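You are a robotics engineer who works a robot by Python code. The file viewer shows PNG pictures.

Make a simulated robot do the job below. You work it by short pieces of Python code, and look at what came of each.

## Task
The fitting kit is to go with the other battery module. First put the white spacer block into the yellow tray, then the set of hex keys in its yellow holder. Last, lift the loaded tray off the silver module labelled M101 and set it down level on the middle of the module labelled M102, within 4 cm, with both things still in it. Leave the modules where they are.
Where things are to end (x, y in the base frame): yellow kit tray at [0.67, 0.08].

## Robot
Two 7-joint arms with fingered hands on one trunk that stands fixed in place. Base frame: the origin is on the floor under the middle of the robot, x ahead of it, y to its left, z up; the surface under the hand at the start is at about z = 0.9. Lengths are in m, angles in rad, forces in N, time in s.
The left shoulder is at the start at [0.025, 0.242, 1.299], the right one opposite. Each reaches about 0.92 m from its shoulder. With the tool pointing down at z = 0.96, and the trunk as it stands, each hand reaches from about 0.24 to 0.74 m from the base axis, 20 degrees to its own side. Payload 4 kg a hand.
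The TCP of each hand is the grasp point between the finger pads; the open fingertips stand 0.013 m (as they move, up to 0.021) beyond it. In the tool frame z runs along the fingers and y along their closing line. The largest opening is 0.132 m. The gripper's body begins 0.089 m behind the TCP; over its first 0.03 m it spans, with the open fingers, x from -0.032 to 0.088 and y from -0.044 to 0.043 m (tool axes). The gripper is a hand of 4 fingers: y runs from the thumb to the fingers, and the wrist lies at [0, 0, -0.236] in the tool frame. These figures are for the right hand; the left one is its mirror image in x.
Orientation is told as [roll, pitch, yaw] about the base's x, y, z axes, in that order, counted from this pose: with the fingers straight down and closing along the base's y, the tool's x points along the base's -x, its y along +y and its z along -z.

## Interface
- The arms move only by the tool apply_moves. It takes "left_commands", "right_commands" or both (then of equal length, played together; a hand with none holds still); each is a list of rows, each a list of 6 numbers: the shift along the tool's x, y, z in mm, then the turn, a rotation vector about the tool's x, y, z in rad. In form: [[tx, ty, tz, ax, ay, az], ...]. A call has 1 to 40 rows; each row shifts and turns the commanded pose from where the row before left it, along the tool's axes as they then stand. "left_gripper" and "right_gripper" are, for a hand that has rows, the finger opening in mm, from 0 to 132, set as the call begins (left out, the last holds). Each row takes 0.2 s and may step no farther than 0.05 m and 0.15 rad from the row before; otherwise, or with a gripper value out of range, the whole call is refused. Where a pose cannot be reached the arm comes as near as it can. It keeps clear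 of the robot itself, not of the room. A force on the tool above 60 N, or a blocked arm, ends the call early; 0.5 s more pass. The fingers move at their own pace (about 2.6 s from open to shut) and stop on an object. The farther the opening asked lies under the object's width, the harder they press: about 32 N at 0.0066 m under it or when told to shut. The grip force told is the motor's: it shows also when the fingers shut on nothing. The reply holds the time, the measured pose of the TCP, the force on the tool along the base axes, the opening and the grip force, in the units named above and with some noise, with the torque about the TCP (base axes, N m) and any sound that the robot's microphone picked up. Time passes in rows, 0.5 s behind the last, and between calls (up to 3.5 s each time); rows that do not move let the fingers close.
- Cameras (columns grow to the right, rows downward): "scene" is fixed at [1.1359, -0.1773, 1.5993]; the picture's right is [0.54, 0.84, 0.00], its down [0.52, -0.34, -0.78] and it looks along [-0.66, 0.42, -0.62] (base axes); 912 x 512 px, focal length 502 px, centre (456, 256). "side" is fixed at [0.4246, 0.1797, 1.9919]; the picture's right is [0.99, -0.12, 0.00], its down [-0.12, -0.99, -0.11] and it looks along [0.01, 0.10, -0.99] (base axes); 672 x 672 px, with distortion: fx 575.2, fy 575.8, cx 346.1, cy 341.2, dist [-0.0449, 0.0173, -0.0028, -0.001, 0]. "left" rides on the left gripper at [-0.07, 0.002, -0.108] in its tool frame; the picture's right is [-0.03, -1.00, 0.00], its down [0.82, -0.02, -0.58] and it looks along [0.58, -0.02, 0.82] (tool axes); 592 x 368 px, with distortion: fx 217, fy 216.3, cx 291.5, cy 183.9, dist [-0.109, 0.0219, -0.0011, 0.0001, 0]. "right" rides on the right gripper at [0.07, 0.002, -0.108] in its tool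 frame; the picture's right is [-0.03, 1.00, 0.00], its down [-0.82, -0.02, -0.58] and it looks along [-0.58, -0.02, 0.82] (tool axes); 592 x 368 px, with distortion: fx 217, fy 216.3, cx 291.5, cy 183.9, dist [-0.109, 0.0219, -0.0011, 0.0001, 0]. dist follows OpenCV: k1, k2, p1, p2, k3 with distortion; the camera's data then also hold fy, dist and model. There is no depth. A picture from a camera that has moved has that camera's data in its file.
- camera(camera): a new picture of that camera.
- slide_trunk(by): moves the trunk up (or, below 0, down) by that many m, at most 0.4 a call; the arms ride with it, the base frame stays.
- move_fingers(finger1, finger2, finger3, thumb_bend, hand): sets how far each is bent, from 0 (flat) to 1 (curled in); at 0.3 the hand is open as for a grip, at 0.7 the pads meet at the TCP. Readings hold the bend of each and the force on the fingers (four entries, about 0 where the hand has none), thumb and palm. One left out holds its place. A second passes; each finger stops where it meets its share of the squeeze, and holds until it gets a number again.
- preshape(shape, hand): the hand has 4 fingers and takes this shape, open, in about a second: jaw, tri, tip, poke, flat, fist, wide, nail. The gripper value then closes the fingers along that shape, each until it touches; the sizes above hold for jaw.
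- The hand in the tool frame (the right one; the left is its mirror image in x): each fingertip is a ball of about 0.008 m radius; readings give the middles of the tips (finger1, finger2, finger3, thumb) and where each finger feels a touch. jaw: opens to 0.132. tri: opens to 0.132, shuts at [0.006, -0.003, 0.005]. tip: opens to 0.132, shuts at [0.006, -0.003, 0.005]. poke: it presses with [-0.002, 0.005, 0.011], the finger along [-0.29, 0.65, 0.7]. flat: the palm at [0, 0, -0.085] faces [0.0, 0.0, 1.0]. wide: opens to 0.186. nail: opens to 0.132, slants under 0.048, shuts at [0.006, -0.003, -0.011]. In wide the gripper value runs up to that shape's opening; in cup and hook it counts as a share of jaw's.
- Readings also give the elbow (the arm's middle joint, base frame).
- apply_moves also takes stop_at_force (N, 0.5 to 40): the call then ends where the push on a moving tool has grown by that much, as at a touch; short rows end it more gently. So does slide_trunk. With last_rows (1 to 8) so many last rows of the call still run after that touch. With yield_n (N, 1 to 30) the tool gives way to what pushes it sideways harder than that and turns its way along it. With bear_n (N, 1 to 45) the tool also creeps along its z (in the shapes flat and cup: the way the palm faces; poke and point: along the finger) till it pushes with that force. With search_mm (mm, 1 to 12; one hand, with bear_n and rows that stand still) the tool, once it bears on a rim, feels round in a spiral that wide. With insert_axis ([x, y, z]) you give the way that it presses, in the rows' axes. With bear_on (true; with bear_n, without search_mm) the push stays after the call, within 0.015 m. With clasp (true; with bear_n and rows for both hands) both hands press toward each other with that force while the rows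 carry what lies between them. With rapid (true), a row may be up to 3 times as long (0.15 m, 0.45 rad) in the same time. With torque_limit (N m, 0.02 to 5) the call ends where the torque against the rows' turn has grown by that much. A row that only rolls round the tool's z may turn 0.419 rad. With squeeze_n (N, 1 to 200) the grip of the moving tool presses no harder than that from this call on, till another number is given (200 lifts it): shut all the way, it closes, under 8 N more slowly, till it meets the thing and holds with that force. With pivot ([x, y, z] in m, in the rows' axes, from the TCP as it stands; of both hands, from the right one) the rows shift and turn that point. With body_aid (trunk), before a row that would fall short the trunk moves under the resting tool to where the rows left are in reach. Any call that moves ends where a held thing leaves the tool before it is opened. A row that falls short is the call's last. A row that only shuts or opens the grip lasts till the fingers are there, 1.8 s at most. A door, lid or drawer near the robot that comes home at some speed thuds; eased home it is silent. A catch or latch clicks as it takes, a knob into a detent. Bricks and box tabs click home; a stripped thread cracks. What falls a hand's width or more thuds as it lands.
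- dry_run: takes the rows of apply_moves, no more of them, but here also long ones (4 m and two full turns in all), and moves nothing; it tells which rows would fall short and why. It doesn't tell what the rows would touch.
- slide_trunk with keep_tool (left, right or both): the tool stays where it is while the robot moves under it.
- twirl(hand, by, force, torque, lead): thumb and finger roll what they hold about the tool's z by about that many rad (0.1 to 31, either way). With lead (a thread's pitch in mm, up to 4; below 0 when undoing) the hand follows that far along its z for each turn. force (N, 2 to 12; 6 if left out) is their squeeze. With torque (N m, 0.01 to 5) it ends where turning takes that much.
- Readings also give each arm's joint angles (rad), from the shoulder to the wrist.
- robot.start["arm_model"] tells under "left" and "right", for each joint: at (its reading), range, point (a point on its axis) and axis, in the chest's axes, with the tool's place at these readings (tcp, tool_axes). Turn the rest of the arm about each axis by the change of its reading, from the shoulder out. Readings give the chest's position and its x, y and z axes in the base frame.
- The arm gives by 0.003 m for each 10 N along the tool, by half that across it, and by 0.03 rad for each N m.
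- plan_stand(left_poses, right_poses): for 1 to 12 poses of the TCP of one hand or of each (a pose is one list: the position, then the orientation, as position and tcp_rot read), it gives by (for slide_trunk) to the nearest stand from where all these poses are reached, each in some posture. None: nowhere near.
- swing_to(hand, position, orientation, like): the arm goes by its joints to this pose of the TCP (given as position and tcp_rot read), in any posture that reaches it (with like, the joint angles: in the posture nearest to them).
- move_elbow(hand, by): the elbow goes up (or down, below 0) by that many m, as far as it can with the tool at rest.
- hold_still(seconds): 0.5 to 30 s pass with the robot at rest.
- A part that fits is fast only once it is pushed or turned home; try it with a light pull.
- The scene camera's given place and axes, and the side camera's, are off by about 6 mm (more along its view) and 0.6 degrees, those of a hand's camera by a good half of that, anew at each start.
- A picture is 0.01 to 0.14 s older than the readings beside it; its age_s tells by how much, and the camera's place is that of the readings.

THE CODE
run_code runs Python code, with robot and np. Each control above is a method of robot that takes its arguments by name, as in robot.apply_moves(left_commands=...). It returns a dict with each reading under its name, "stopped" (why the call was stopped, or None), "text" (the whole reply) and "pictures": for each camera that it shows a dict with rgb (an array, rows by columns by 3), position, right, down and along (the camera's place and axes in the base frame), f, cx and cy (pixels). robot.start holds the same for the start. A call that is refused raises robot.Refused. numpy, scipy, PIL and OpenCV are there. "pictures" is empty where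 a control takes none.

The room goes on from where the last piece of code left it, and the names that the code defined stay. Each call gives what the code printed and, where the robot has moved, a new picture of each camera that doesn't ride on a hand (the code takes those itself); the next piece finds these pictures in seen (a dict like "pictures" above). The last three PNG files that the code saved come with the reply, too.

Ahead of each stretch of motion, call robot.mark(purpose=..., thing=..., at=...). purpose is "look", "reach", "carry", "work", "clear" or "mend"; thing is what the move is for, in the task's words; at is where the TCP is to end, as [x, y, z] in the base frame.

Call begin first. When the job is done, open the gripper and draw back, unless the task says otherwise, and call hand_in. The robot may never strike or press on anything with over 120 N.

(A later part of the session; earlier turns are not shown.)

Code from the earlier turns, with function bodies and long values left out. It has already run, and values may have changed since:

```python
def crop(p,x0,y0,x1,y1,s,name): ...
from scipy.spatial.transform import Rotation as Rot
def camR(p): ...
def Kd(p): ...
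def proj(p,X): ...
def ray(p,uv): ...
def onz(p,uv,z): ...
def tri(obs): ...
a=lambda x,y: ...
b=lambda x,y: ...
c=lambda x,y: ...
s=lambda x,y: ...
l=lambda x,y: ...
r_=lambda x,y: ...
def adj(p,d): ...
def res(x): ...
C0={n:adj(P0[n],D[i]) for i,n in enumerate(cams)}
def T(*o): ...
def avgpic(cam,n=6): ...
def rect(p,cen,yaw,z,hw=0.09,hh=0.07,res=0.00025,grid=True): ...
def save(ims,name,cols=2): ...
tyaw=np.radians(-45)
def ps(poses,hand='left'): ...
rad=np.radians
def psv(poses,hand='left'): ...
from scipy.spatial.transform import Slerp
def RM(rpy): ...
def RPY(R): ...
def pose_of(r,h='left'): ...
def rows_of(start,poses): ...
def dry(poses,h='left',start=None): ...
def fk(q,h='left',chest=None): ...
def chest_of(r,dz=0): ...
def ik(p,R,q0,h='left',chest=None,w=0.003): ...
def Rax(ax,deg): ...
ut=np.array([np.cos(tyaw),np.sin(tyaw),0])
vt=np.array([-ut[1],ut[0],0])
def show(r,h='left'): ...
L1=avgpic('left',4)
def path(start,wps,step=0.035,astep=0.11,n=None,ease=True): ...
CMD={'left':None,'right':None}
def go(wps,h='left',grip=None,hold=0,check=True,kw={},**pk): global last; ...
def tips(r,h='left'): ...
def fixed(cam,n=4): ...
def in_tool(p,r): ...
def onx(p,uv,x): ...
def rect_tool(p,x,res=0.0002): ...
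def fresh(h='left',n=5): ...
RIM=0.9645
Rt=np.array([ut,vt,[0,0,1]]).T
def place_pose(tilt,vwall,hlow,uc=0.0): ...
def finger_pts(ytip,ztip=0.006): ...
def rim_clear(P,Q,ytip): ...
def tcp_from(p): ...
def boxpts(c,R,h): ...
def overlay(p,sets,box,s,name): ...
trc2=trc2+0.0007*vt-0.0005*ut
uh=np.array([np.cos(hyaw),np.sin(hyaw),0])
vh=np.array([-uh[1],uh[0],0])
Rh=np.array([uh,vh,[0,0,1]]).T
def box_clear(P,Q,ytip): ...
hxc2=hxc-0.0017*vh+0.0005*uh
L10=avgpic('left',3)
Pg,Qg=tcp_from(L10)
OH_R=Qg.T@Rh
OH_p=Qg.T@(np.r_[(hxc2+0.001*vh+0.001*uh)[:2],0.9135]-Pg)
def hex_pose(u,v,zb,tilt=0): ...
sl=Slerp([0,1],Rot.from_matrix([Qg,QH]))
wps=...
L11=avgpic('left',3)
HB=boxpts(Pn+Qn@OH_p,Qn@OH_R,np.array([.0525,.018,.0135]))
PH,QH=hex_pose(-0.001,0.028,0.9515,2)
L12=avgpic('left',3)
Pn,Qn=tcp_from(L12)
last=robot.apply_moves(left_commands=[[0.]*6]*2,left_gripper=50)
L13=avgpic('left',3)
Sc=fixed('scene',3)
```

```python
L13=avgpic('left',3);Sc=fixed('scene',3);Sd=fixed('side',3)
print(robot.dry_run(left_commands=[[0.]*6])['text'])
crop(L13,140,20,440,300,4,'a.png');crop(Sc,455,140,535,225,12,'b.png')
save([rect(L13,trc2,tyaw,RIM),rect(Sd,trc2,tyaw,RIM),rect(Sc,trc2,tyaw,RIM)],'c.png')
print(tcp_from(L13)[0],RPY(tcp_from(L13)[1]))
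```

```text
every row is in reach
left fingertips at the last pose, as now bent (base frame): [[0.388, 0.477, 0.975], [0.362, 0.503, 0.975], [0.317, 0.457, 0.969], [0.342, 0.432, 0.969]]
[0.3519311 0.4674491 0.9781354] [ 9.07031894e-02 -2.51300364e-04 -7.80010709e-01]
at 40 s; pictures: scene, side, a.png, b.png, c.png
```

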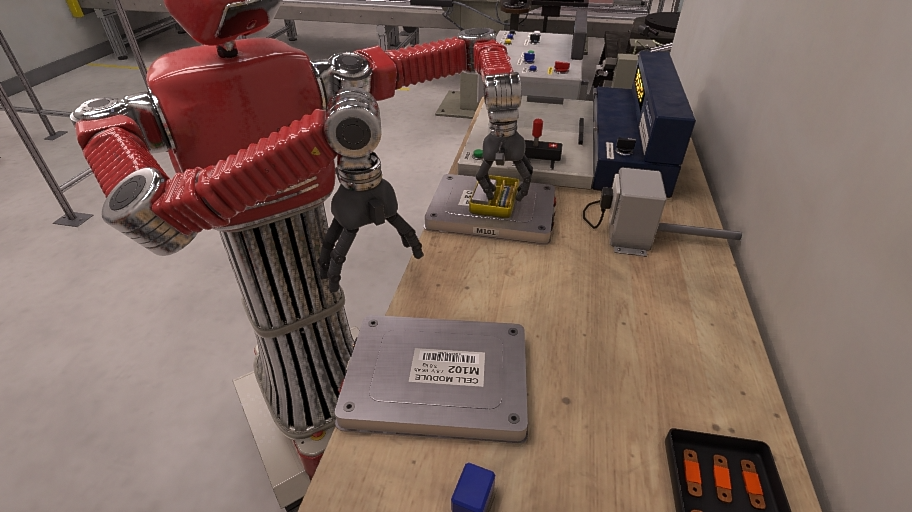

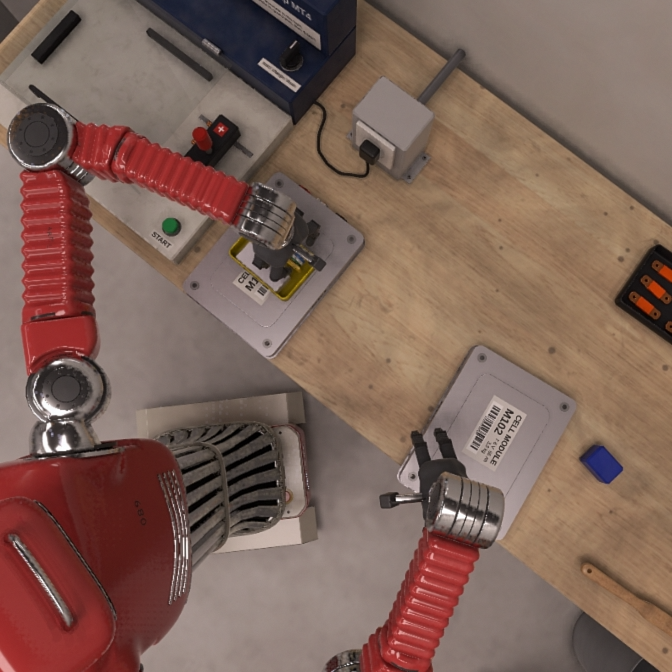

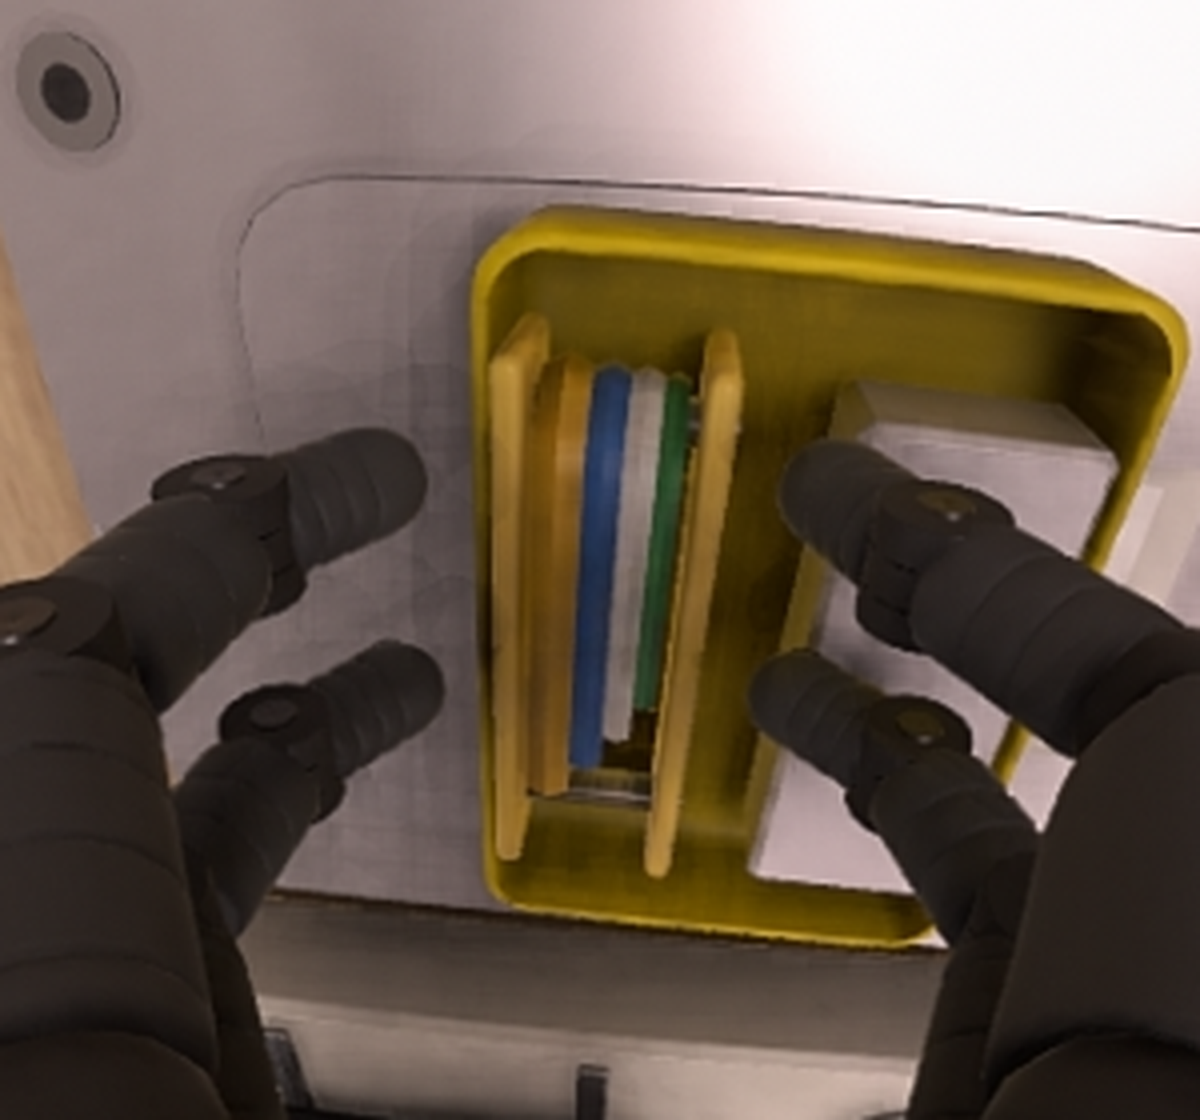

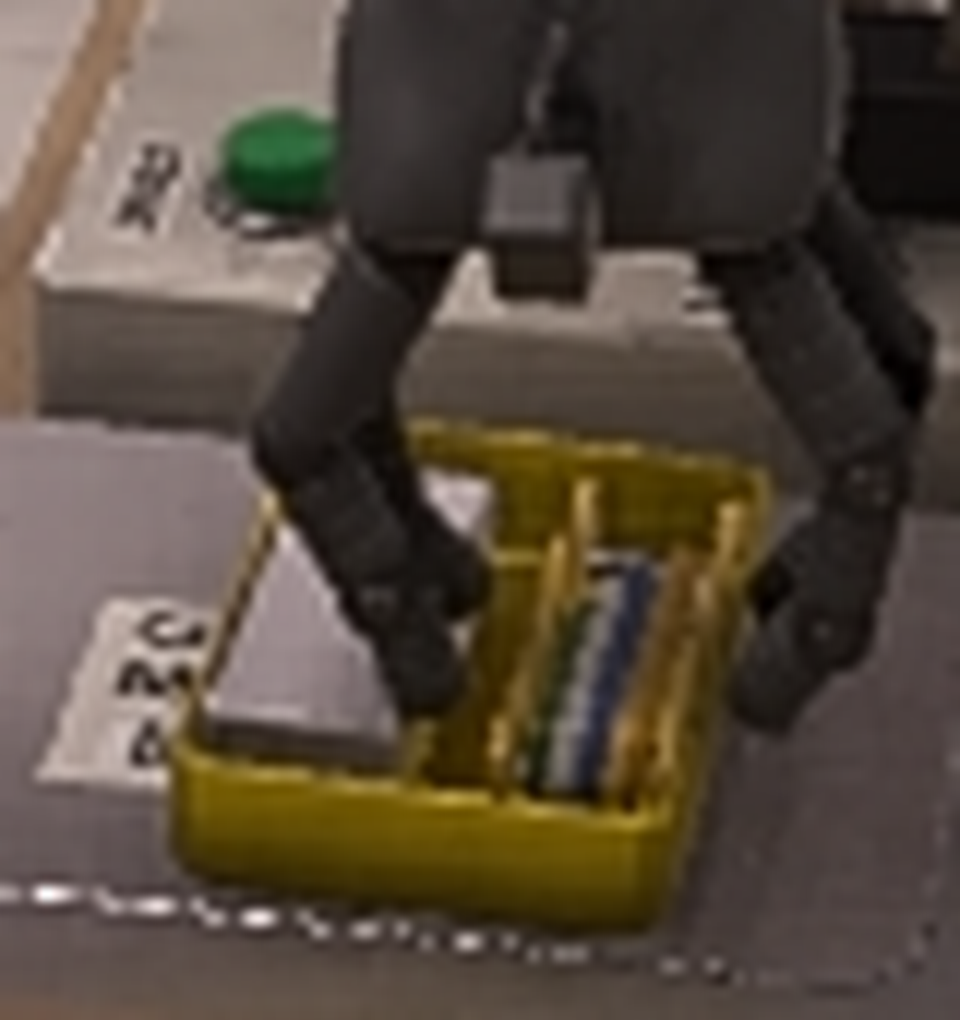

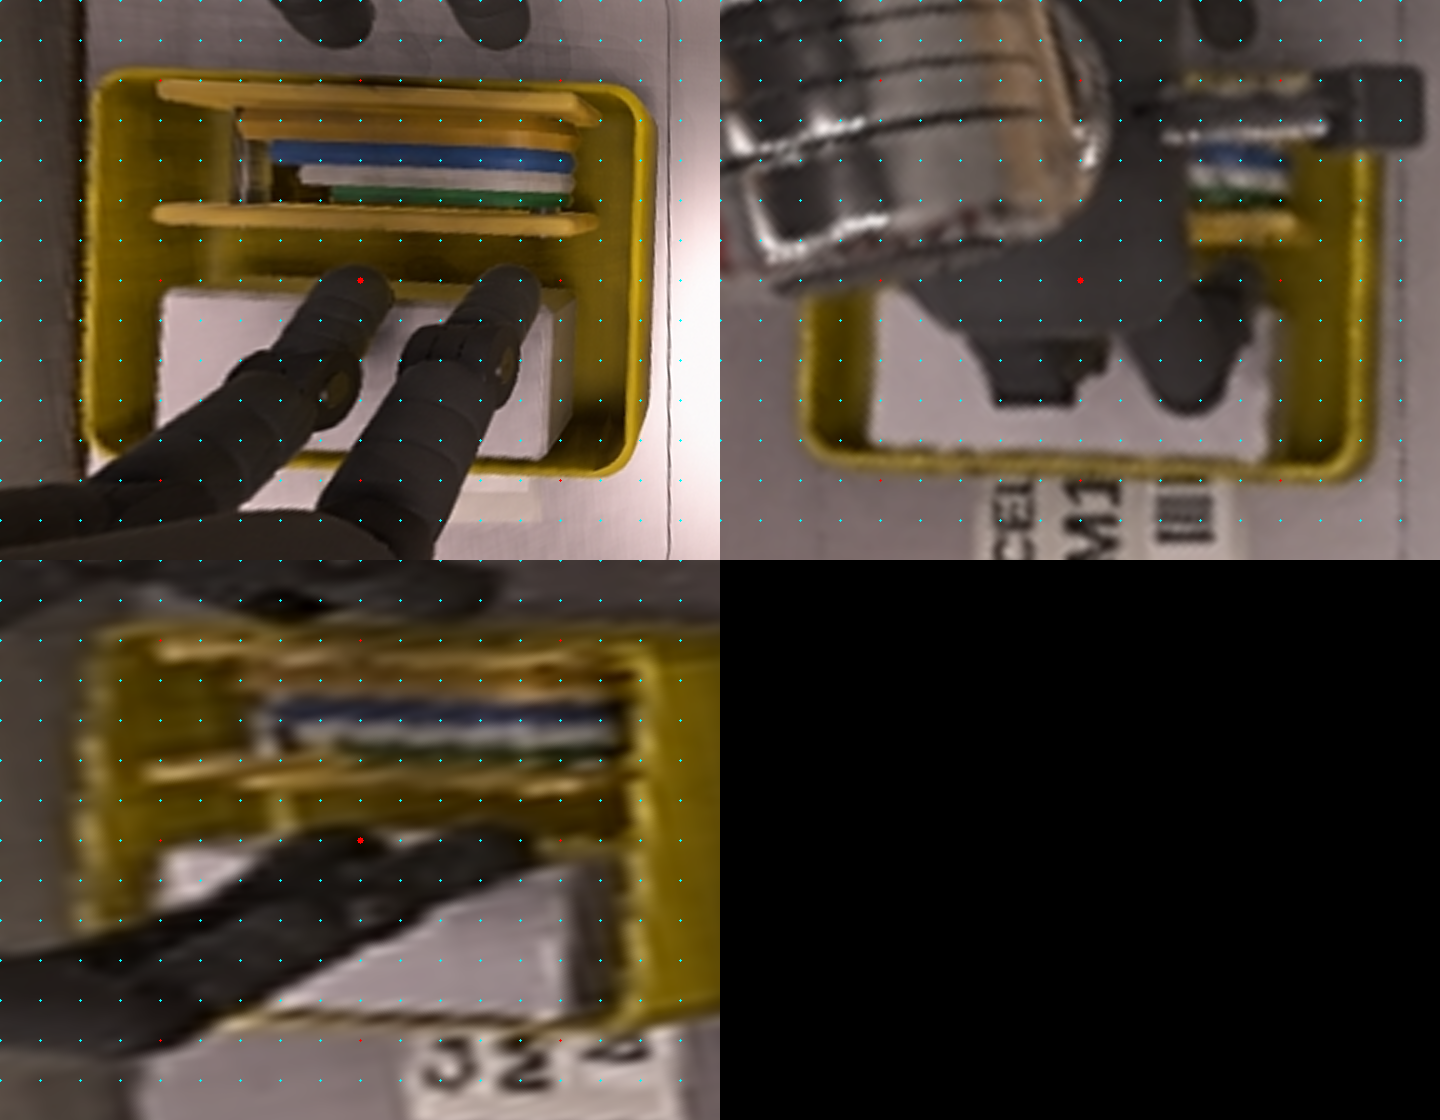

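```python
Rr=avgpic('right',2)
crop(Rr,0,0,592,368,2,'a.png')
print('post foot',onz(C0['right'],np.array([312,207])/2,0).round(2),onz(L1,np.array([1000,410])/2,0).round(2))
for uv in [(0,378),(120,310),(215,258)]:
    v=ray(C0['right'],np.array(uv)/2); print(uv,v.round(2),[onz(C0['right'],np.array(uv)/2,z).round(2) for z in (0.5,0.9)])
pr,Qr=pose_of(last,'right')
for tgt in [(0.47,-0.17,1.11),(0.45,-0.2,1.09),(0.5,-0.17,1.09)]:
    print(tgt,robot.dry_run(right_commands=rows_of((pr,Qr),path((pr,Qr),[(np.array(tgt),Qr)],n=12)))['text'])
```

```text
post foot [ 0.77 -0.79  0.  ] [ 0.77 -1.19  0.  ]
(0, 378) [ 0.3  -0.85 -0.43] [array([ 1.05, -1.55,  0.5 ]), array([ 0.76, -0.77,  0.9 ])]
(120, 310) [ 0.27 -0.77 -0.57] [array([ 0.86, -1.05,  0.5 ]), array([ 0.67, -0.51,  0.9 ])]
(215, 258) [ 0.24 -0.67 -0.7 ] [array([ 0.75, -0.73,  0.5 ]), array([ 0.61, -0.35,  0.9 ])]
(0.47, -0.17, 1.11) every row is in reach
right fingertips at the last pose, as now bent (base frame): [[0.45, -0.095, 1.106], [0.486, -0.095, 1.106], [0.487, -0.243, 1.106], [0.451, -0.243, 1.106]]
(0.45, -0.2, 1.09) every row is in reach
right fingertips at the last pose, as now bent (base frame): [[0.431, -0.124, 1.086], [0.467, -0.124, 1.086], [0.467, -0.272, 1.086], [0.431, -0.272, 1.086]]
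(0.5, -0.17, 1.09) every row is in reach
right fingertips at the last pose, as now bent (base frame): [[0.481, -0.095, 1.086], [0.517, -0.095, 1.086], [0.517, -0.243, 1.086], [0.481, -0.243, 1.086]]
at 40 s; pictures: scene, side, a.png
```

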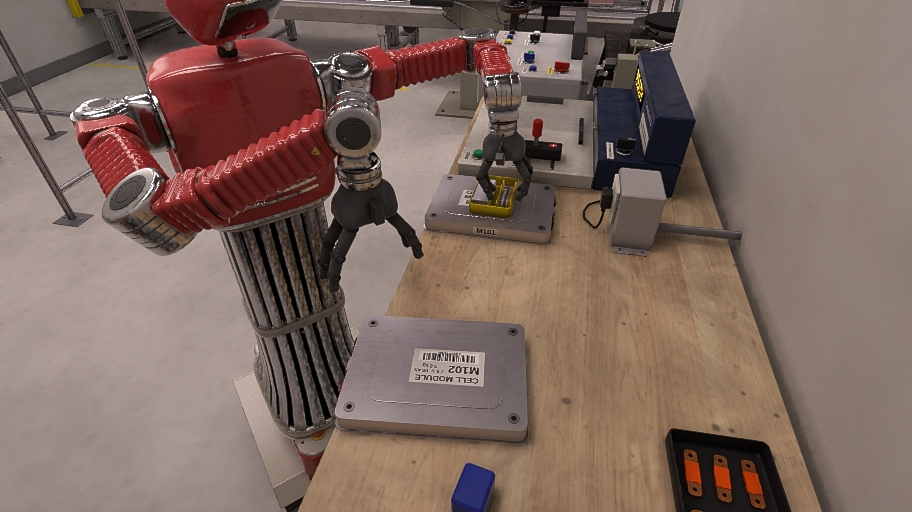

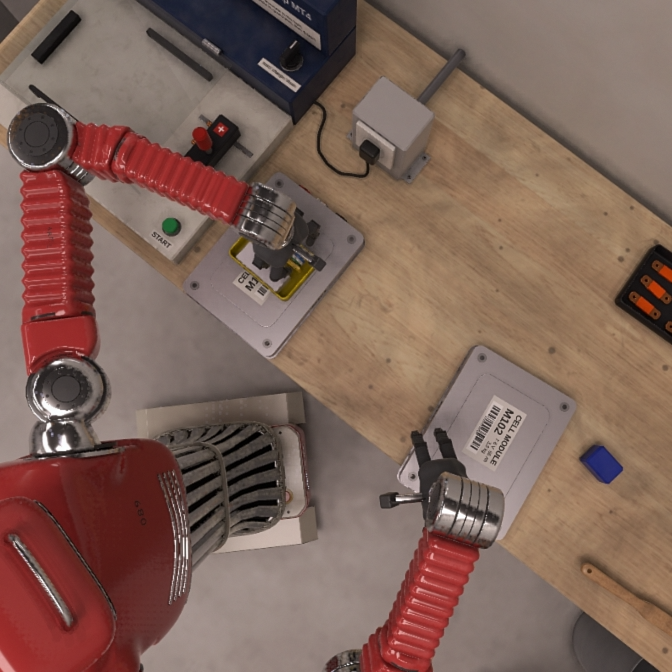

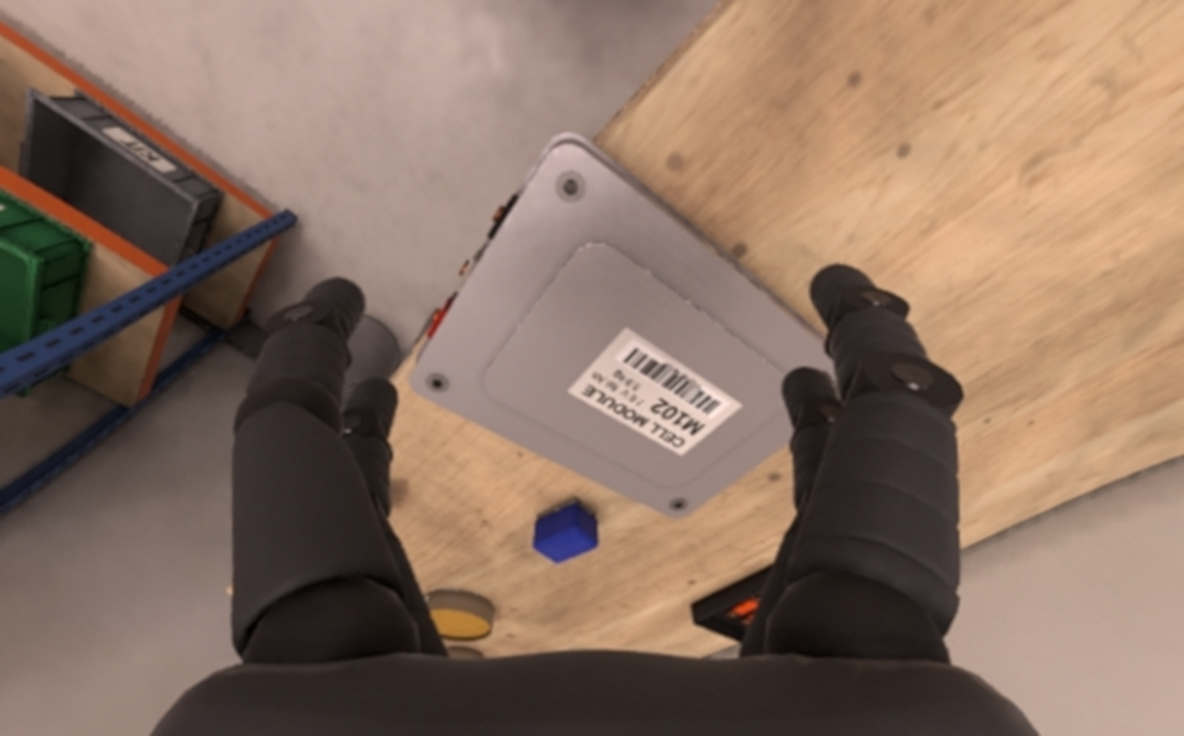

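```python
trc3=trc2+0.0008*ut+0.002*vt; tyaw3=tyaw-rad(2.0)
ut3=np.array([np.cos(tyaw3),np.sin(tyaw3),0]);vt3=np.array([-ut3[1],ut3[0],0]);Rt3=np.array([ut3,vt3,[0,0,1]]).T
RT=RM([0,0,tyaw3]); tT=np.r_[trc3[:2],0.9565]
st=tcp_from(L13)
hovT=np.r_[trc3[:2],0.990]
lp=path(st,[(st[0]+[0,0,0.012],st[1]),(hovT+[0,0,0.002],RT)],n=10,ease=True)
lp[0]=(st[0]+[0,0,0.006],st[1]);lp[1]=(st[0]+[0,0,0.011],st[1])
for i in range(2,10):
    t=(i-1)/8; t=t*t*(3-2*t)
    lp[i]=((st[0]+[0,0,0.012])*(1-t)+hovT*t,Slerp([0,1],Rot.from_matrix([st[1],RT]))(t).as_matrix())
rp=path((pr,Qr),[(np.array([0.47,-0.17,1.09]),Qr)],n=10)
lr=rows_of(st,lp);rr=rows_of((pr,Qr),rp)
print(robot.dry_run(left_commands=lr,right_commands=rr)['text'])
robot.mark(purpose='reach',thing='yellow kit tray',at=tT.tolist())
last=robot.apply_moves(left_commands=lr,right_commands=rr,left_gripper=122); CMD['left']=lp[-1]
show(last);print(last['right_position'],last['right_elbow'])
L14=avgpic('left',3);Sc=fixed('scene',3);Sd=fixed('side',3)
print(tcp_from(L14)[0]-hovT)
crop(L14,100,40,490,300,3,'a.png');crop(Sc,440,130,550,235,9,'b.png')
save([rect(L14,trc3,tyaw3,RIM),rect(Sc,trc3,tyaw3,RIM)],'c.png')
```

```text
every row is in reach
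left fingertips at the last pose, as now bent (base frame): [[0.355, 0.472, 0.984], [0.33, 0.498, 0.984], [0.282, 0.454, 0.984], [0.307, 0.428, 0.984]]
right fingertips at the last pose, as now bent (base frame): [[0.451, -0.095, 1.086], [0.487, -0.095, 1.086], [0.487, -0.243, 1.086], [0.451, -0.243, 1.086]]
stopped None t 43.7
  position [0.3182, 0.4625, 0.9892]
  tcp_rot [-0.001, -0.002, -0.819]
  ft_force [0.1, -0.9, -0.1]
  torque [-0.02, 0.01, -0.03]
  gripper_width 0.121
  gripper_force 0.1
  bend [0.33, 0.33, 0.33, 0.34]
  finger forces [0.0, 0.1, 0.0, 0.0, 0.0, 0.1]
  fingertips [[-0.0183, 0.069, 0.0059], [0.0182, 0.0685, 0.0054], [0.0178, -0.0684, 0.005], [-0.0183, -0.0693, 0.0041]]
  joint angles [1.316, 1.716, -1.168, 2.22, -1.482, 1.611, -1.876]
  elbow [0.0157, 0.5977, 1.2084]
[0.469, -0.1674, 1.0917] [0.3188, -0.4503, 1.2528]
[ 0.00011394 -0.00213994 -0.00030018]
at 44 s; pictures: scene, side, a.png, b.png, c.png
```

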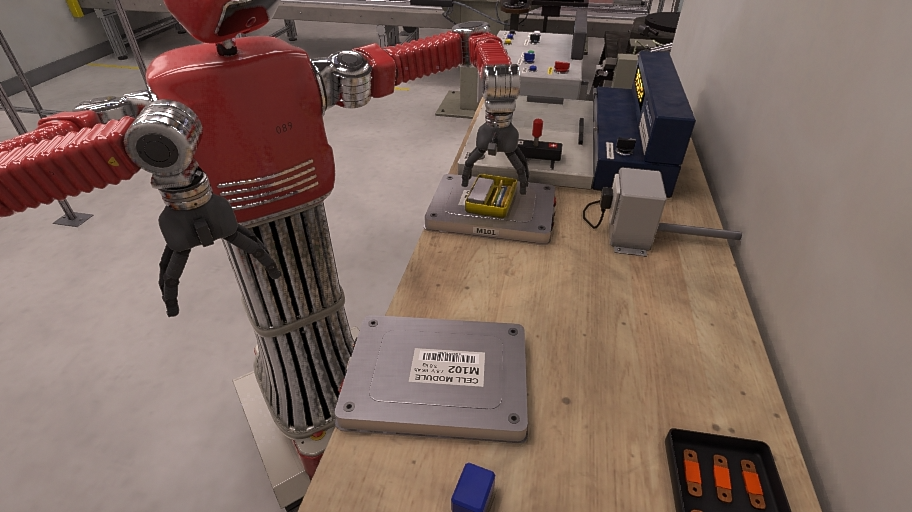

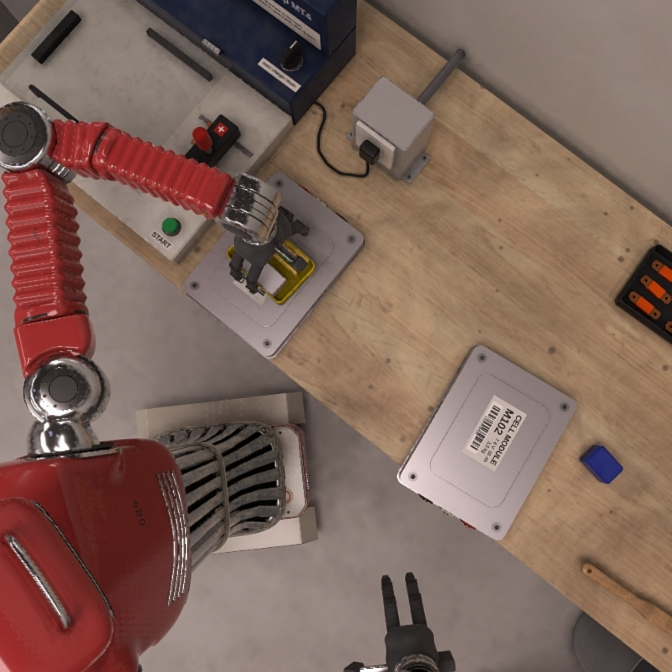

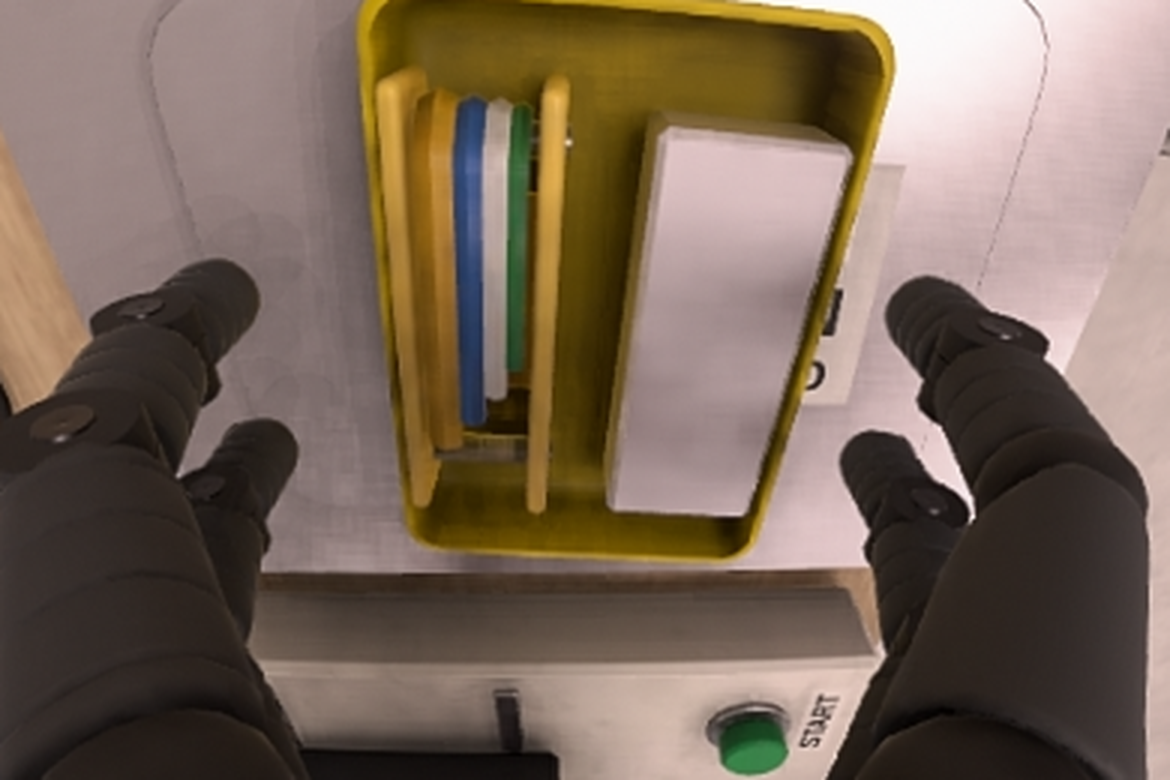

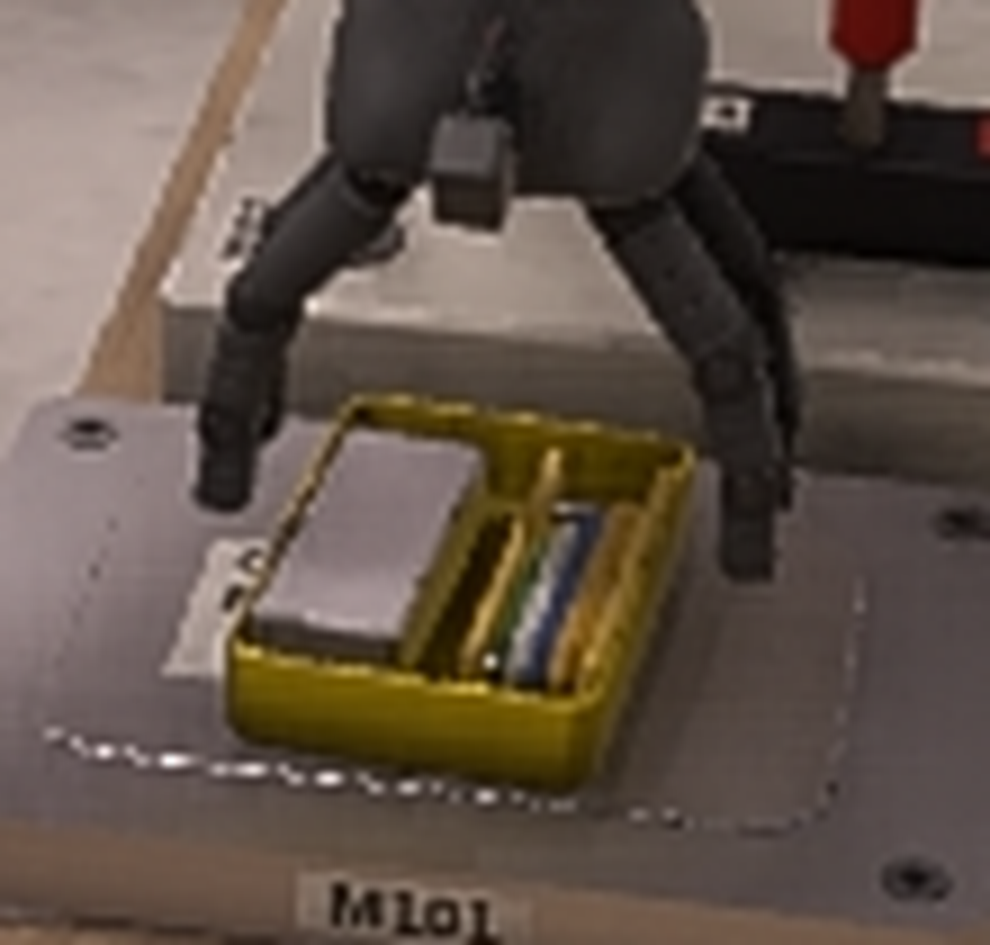

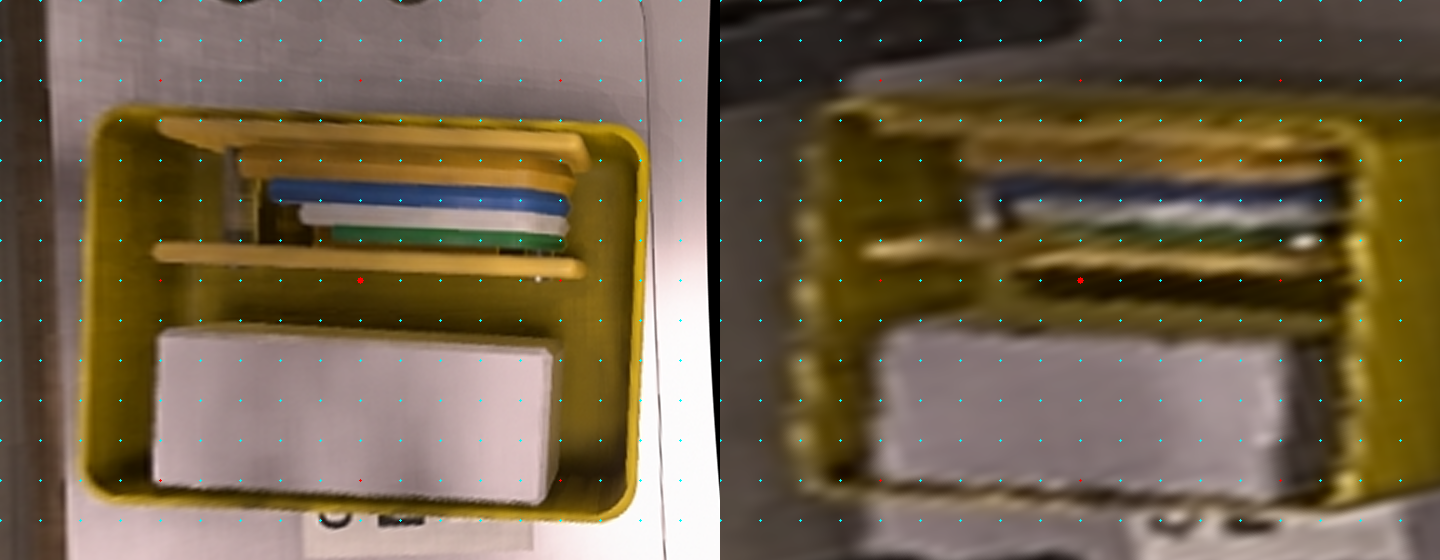

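```python
trc4=trc3+0.0008*ut3-0.0083*vt3; tyaw4=tyaw3-rad(2.1)
ut4=np.array([np.cos(tyaw4),np.sin(tyaw4),0]);vt4=np.array([-ut4[1],ut4[0],0]);Rt4=np.array([ut4,vt4,[0,0,1]]).T
RT=RM([0,0,tyaw4]); tT=np.r_[trc4[:2],0.9570]
CMD['left']=tcp_from(L14)
robot.mark(purpose='reach',thing='yellow kit tray',at=tT.tolist())
go([(tT+[0,0,0.02],RT),(tT,RT)],n=6,kw=dict(stop_at_force=5))
show(last);print(((tips(last)-np.r_[trc4[:2],0])@Rt4).round(4))
L15=avgpic('left',2);Sc=fixed('scene',3)
crop(L15,80,0,510,300,3,'a.png');crop(Sc,440,130,550,235,9,'b.png')
save([rect(L15,trc4,tyaw4,RIM)],'c.png',1)
```

```text
6 rows; err mm [-0.4  1.  -0.4] rot [-0.001  0.002 -0.001]
stopped None t 45.7
  position [0.3125, 0.458, 0.9566]
  tcp_rot [-0.002, 0.0, -0.858]
  ft_force [0.1, 0.4, -0.4]
  torque [0.04, 0.04, -0.02]
  gripper_width 0.121
  gripper_force 0.1
  bend [0.33, 0.33, 0.33, 0.34]
  finger forces [0.0, 0.1, 0.1, 0.1, 0.0, 0.0]
  fingertips [[-0.0183, 0.069, 0.0059], [0.0182, 0.0685, 0.0054], [0.0178, -0.0684, 0.005], [-0.0183, -0.0693, 0.0041]]
  joint angles [1.262, 1.73, -1.223, 2.248, -1.538, 1.517, -1.902]
  elbow [0.0136, 0.5961, 1.212]
[[ 0.0173  0.0694  0.9506]
 [-0.0192  0.0689  0.9511]
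 [-0.0189 -0.068   0.9517]
 [ 0.0172 -0.0689  0.9526]]
at 46 s; pictures: scene, side, a.png, b.png, c.png
```

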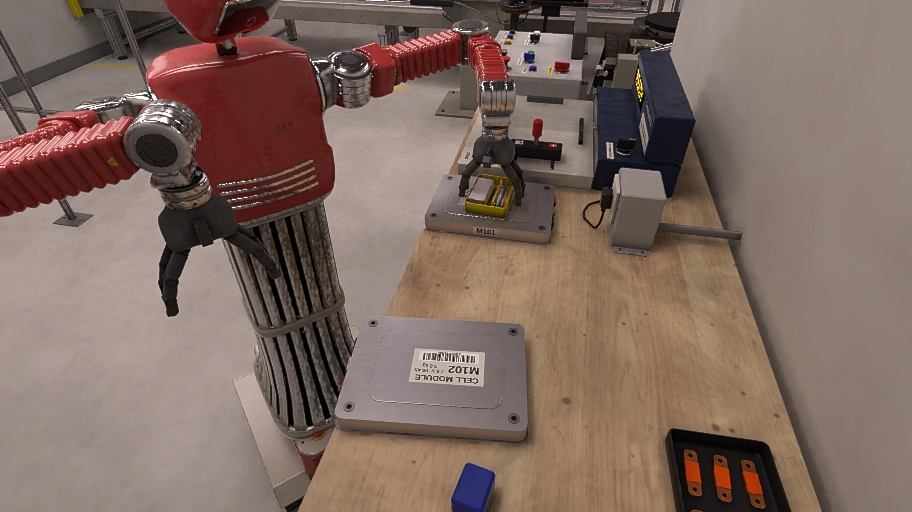

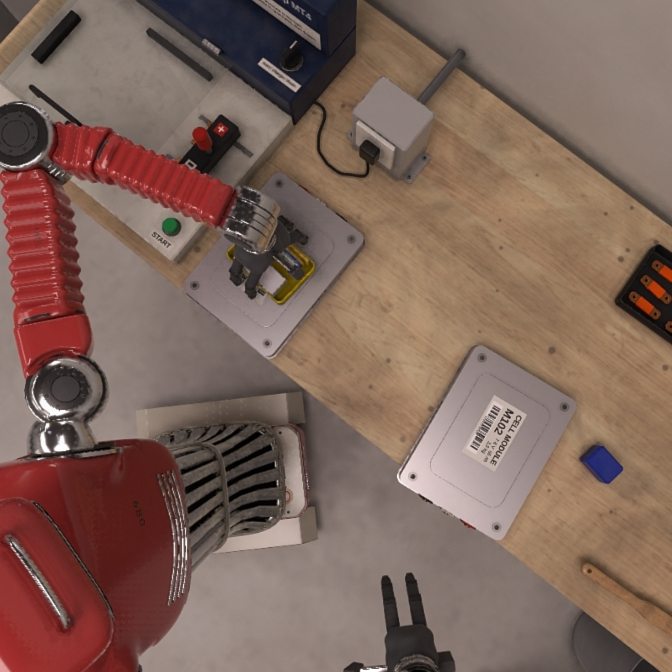

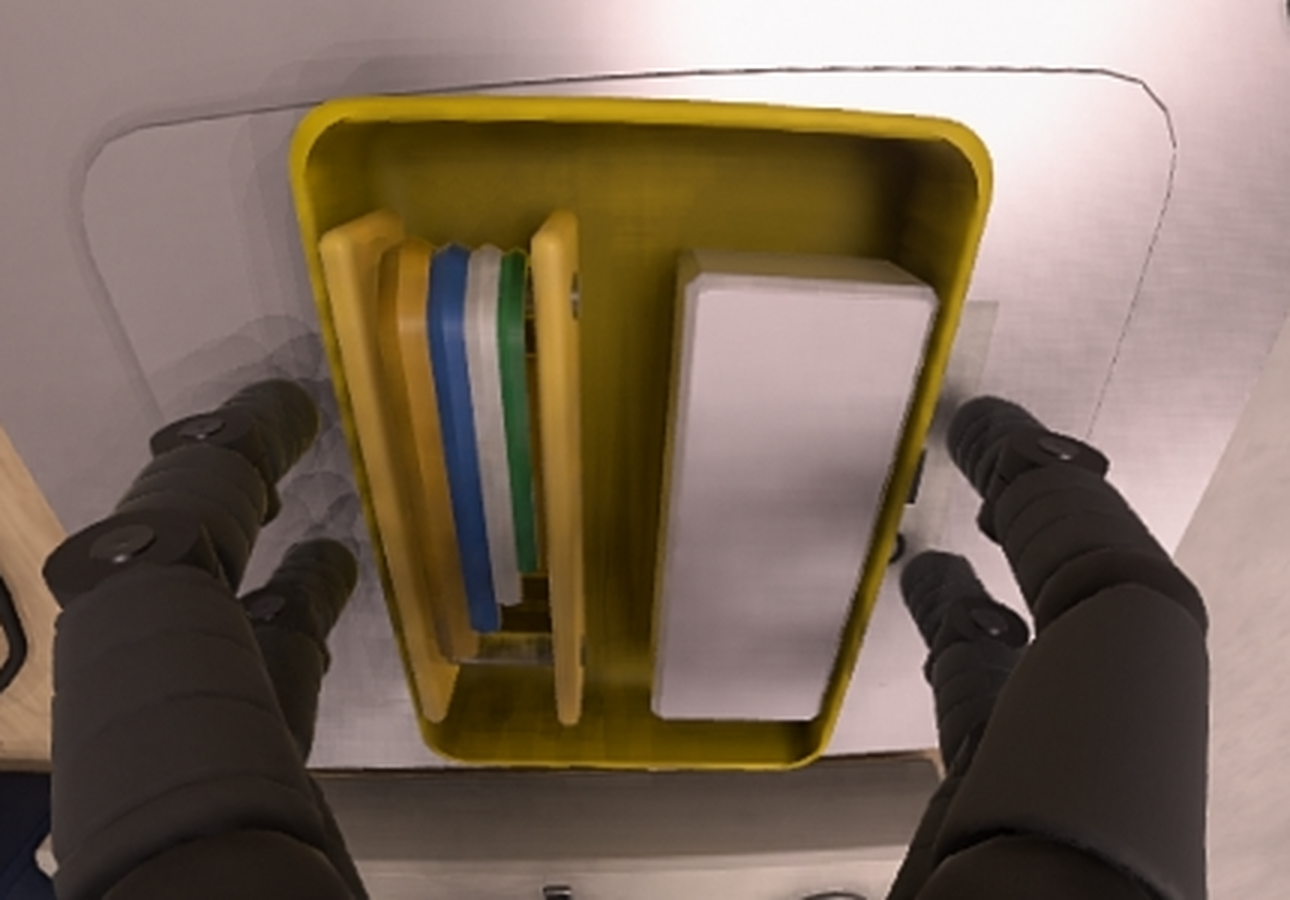

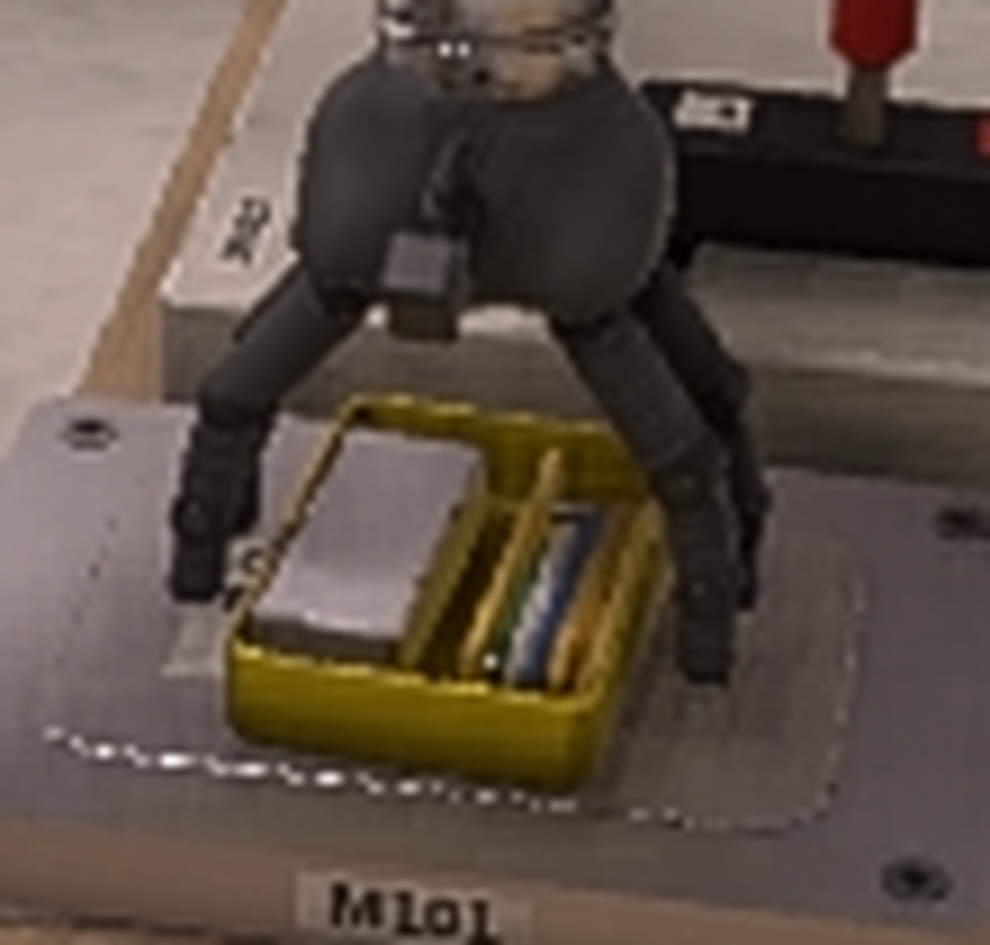

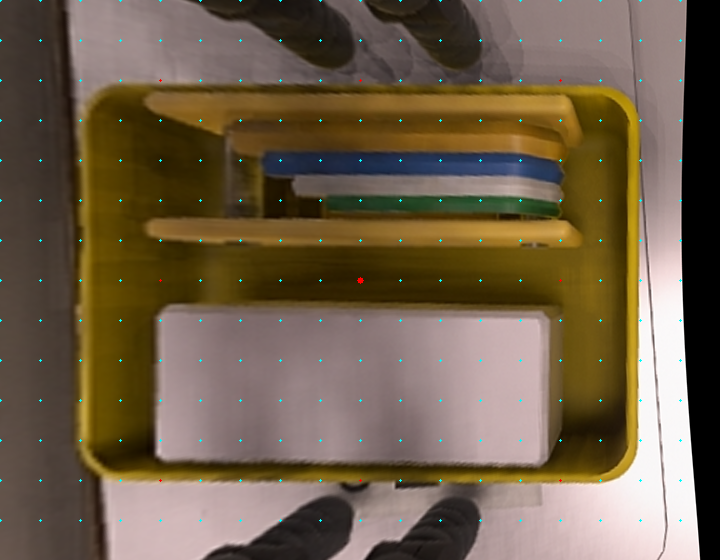

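```python
last=robot.apply_moves(left_commands=[[0.]*6]*3,left_gripper=90,squeeze_n=14)
print(last['text'][:760]);print(((tips(last)-np.r_[trc4[:2],0])@Rt4).round(4))
L15=avgpic('left',2)
crop(L15,80,0,510,300,3,'a.png')
save([rect(L15,trc4,tyaw4,RIM)],'c.png',1)
```

```text
t: 47.5
left_position: [0.3125, 0.4579, 0.9564]
left_tcp_rot: [-0.002, -0.003, -0.857]
left_ft_force: [1.6, 0.8, 0.3]
left_mean force: [0.38, 0.36, 0.16]
left_torque: [0.01, -0.01, -0.02]
left_gripper_width: 0.0965
left_gripper_force: 13.6
left_shape: jaw
left_bend: [0.42, 0.42, 0.41, 0.42]
left_finger forces: [12.1, 11.7, 12.9, 0.0, 9.8, 0.0]
left_fingertips: [[-0.018, 0.0542, 0.006], [0.0188, 0.055, 0.0058], [0.018, -0.0561, 0.0053], [-0.0181, -0.0556, 0.0063]]
left_touch: [[-0.018, 0.0493, 0.0057], [0.0175, 0.0506, 0.0051], [0.0169, -0.0499, 0.0043], [-0.0183, -0.051, 0.0023]]
left_joint angles: [1.262, 1.73, -1.225, 2.248, -1.538, 1.517, -1.902]
left_elbow: [0.0136, 0.5961, 1.212]
right_position: [0.4691, -0.1674, 1.0916]
right_tcp_rot: [-0.001, 
[[ 0.0171  0.0545  0.9503]
 [-0.0197  0.0553  0.9504]
 [-0.0189 -0.0558  0.9512]
 [ 0.0172 -0.0553  0.9503]]
at 48 s; pictures: scene, side, a.png, c.png
```

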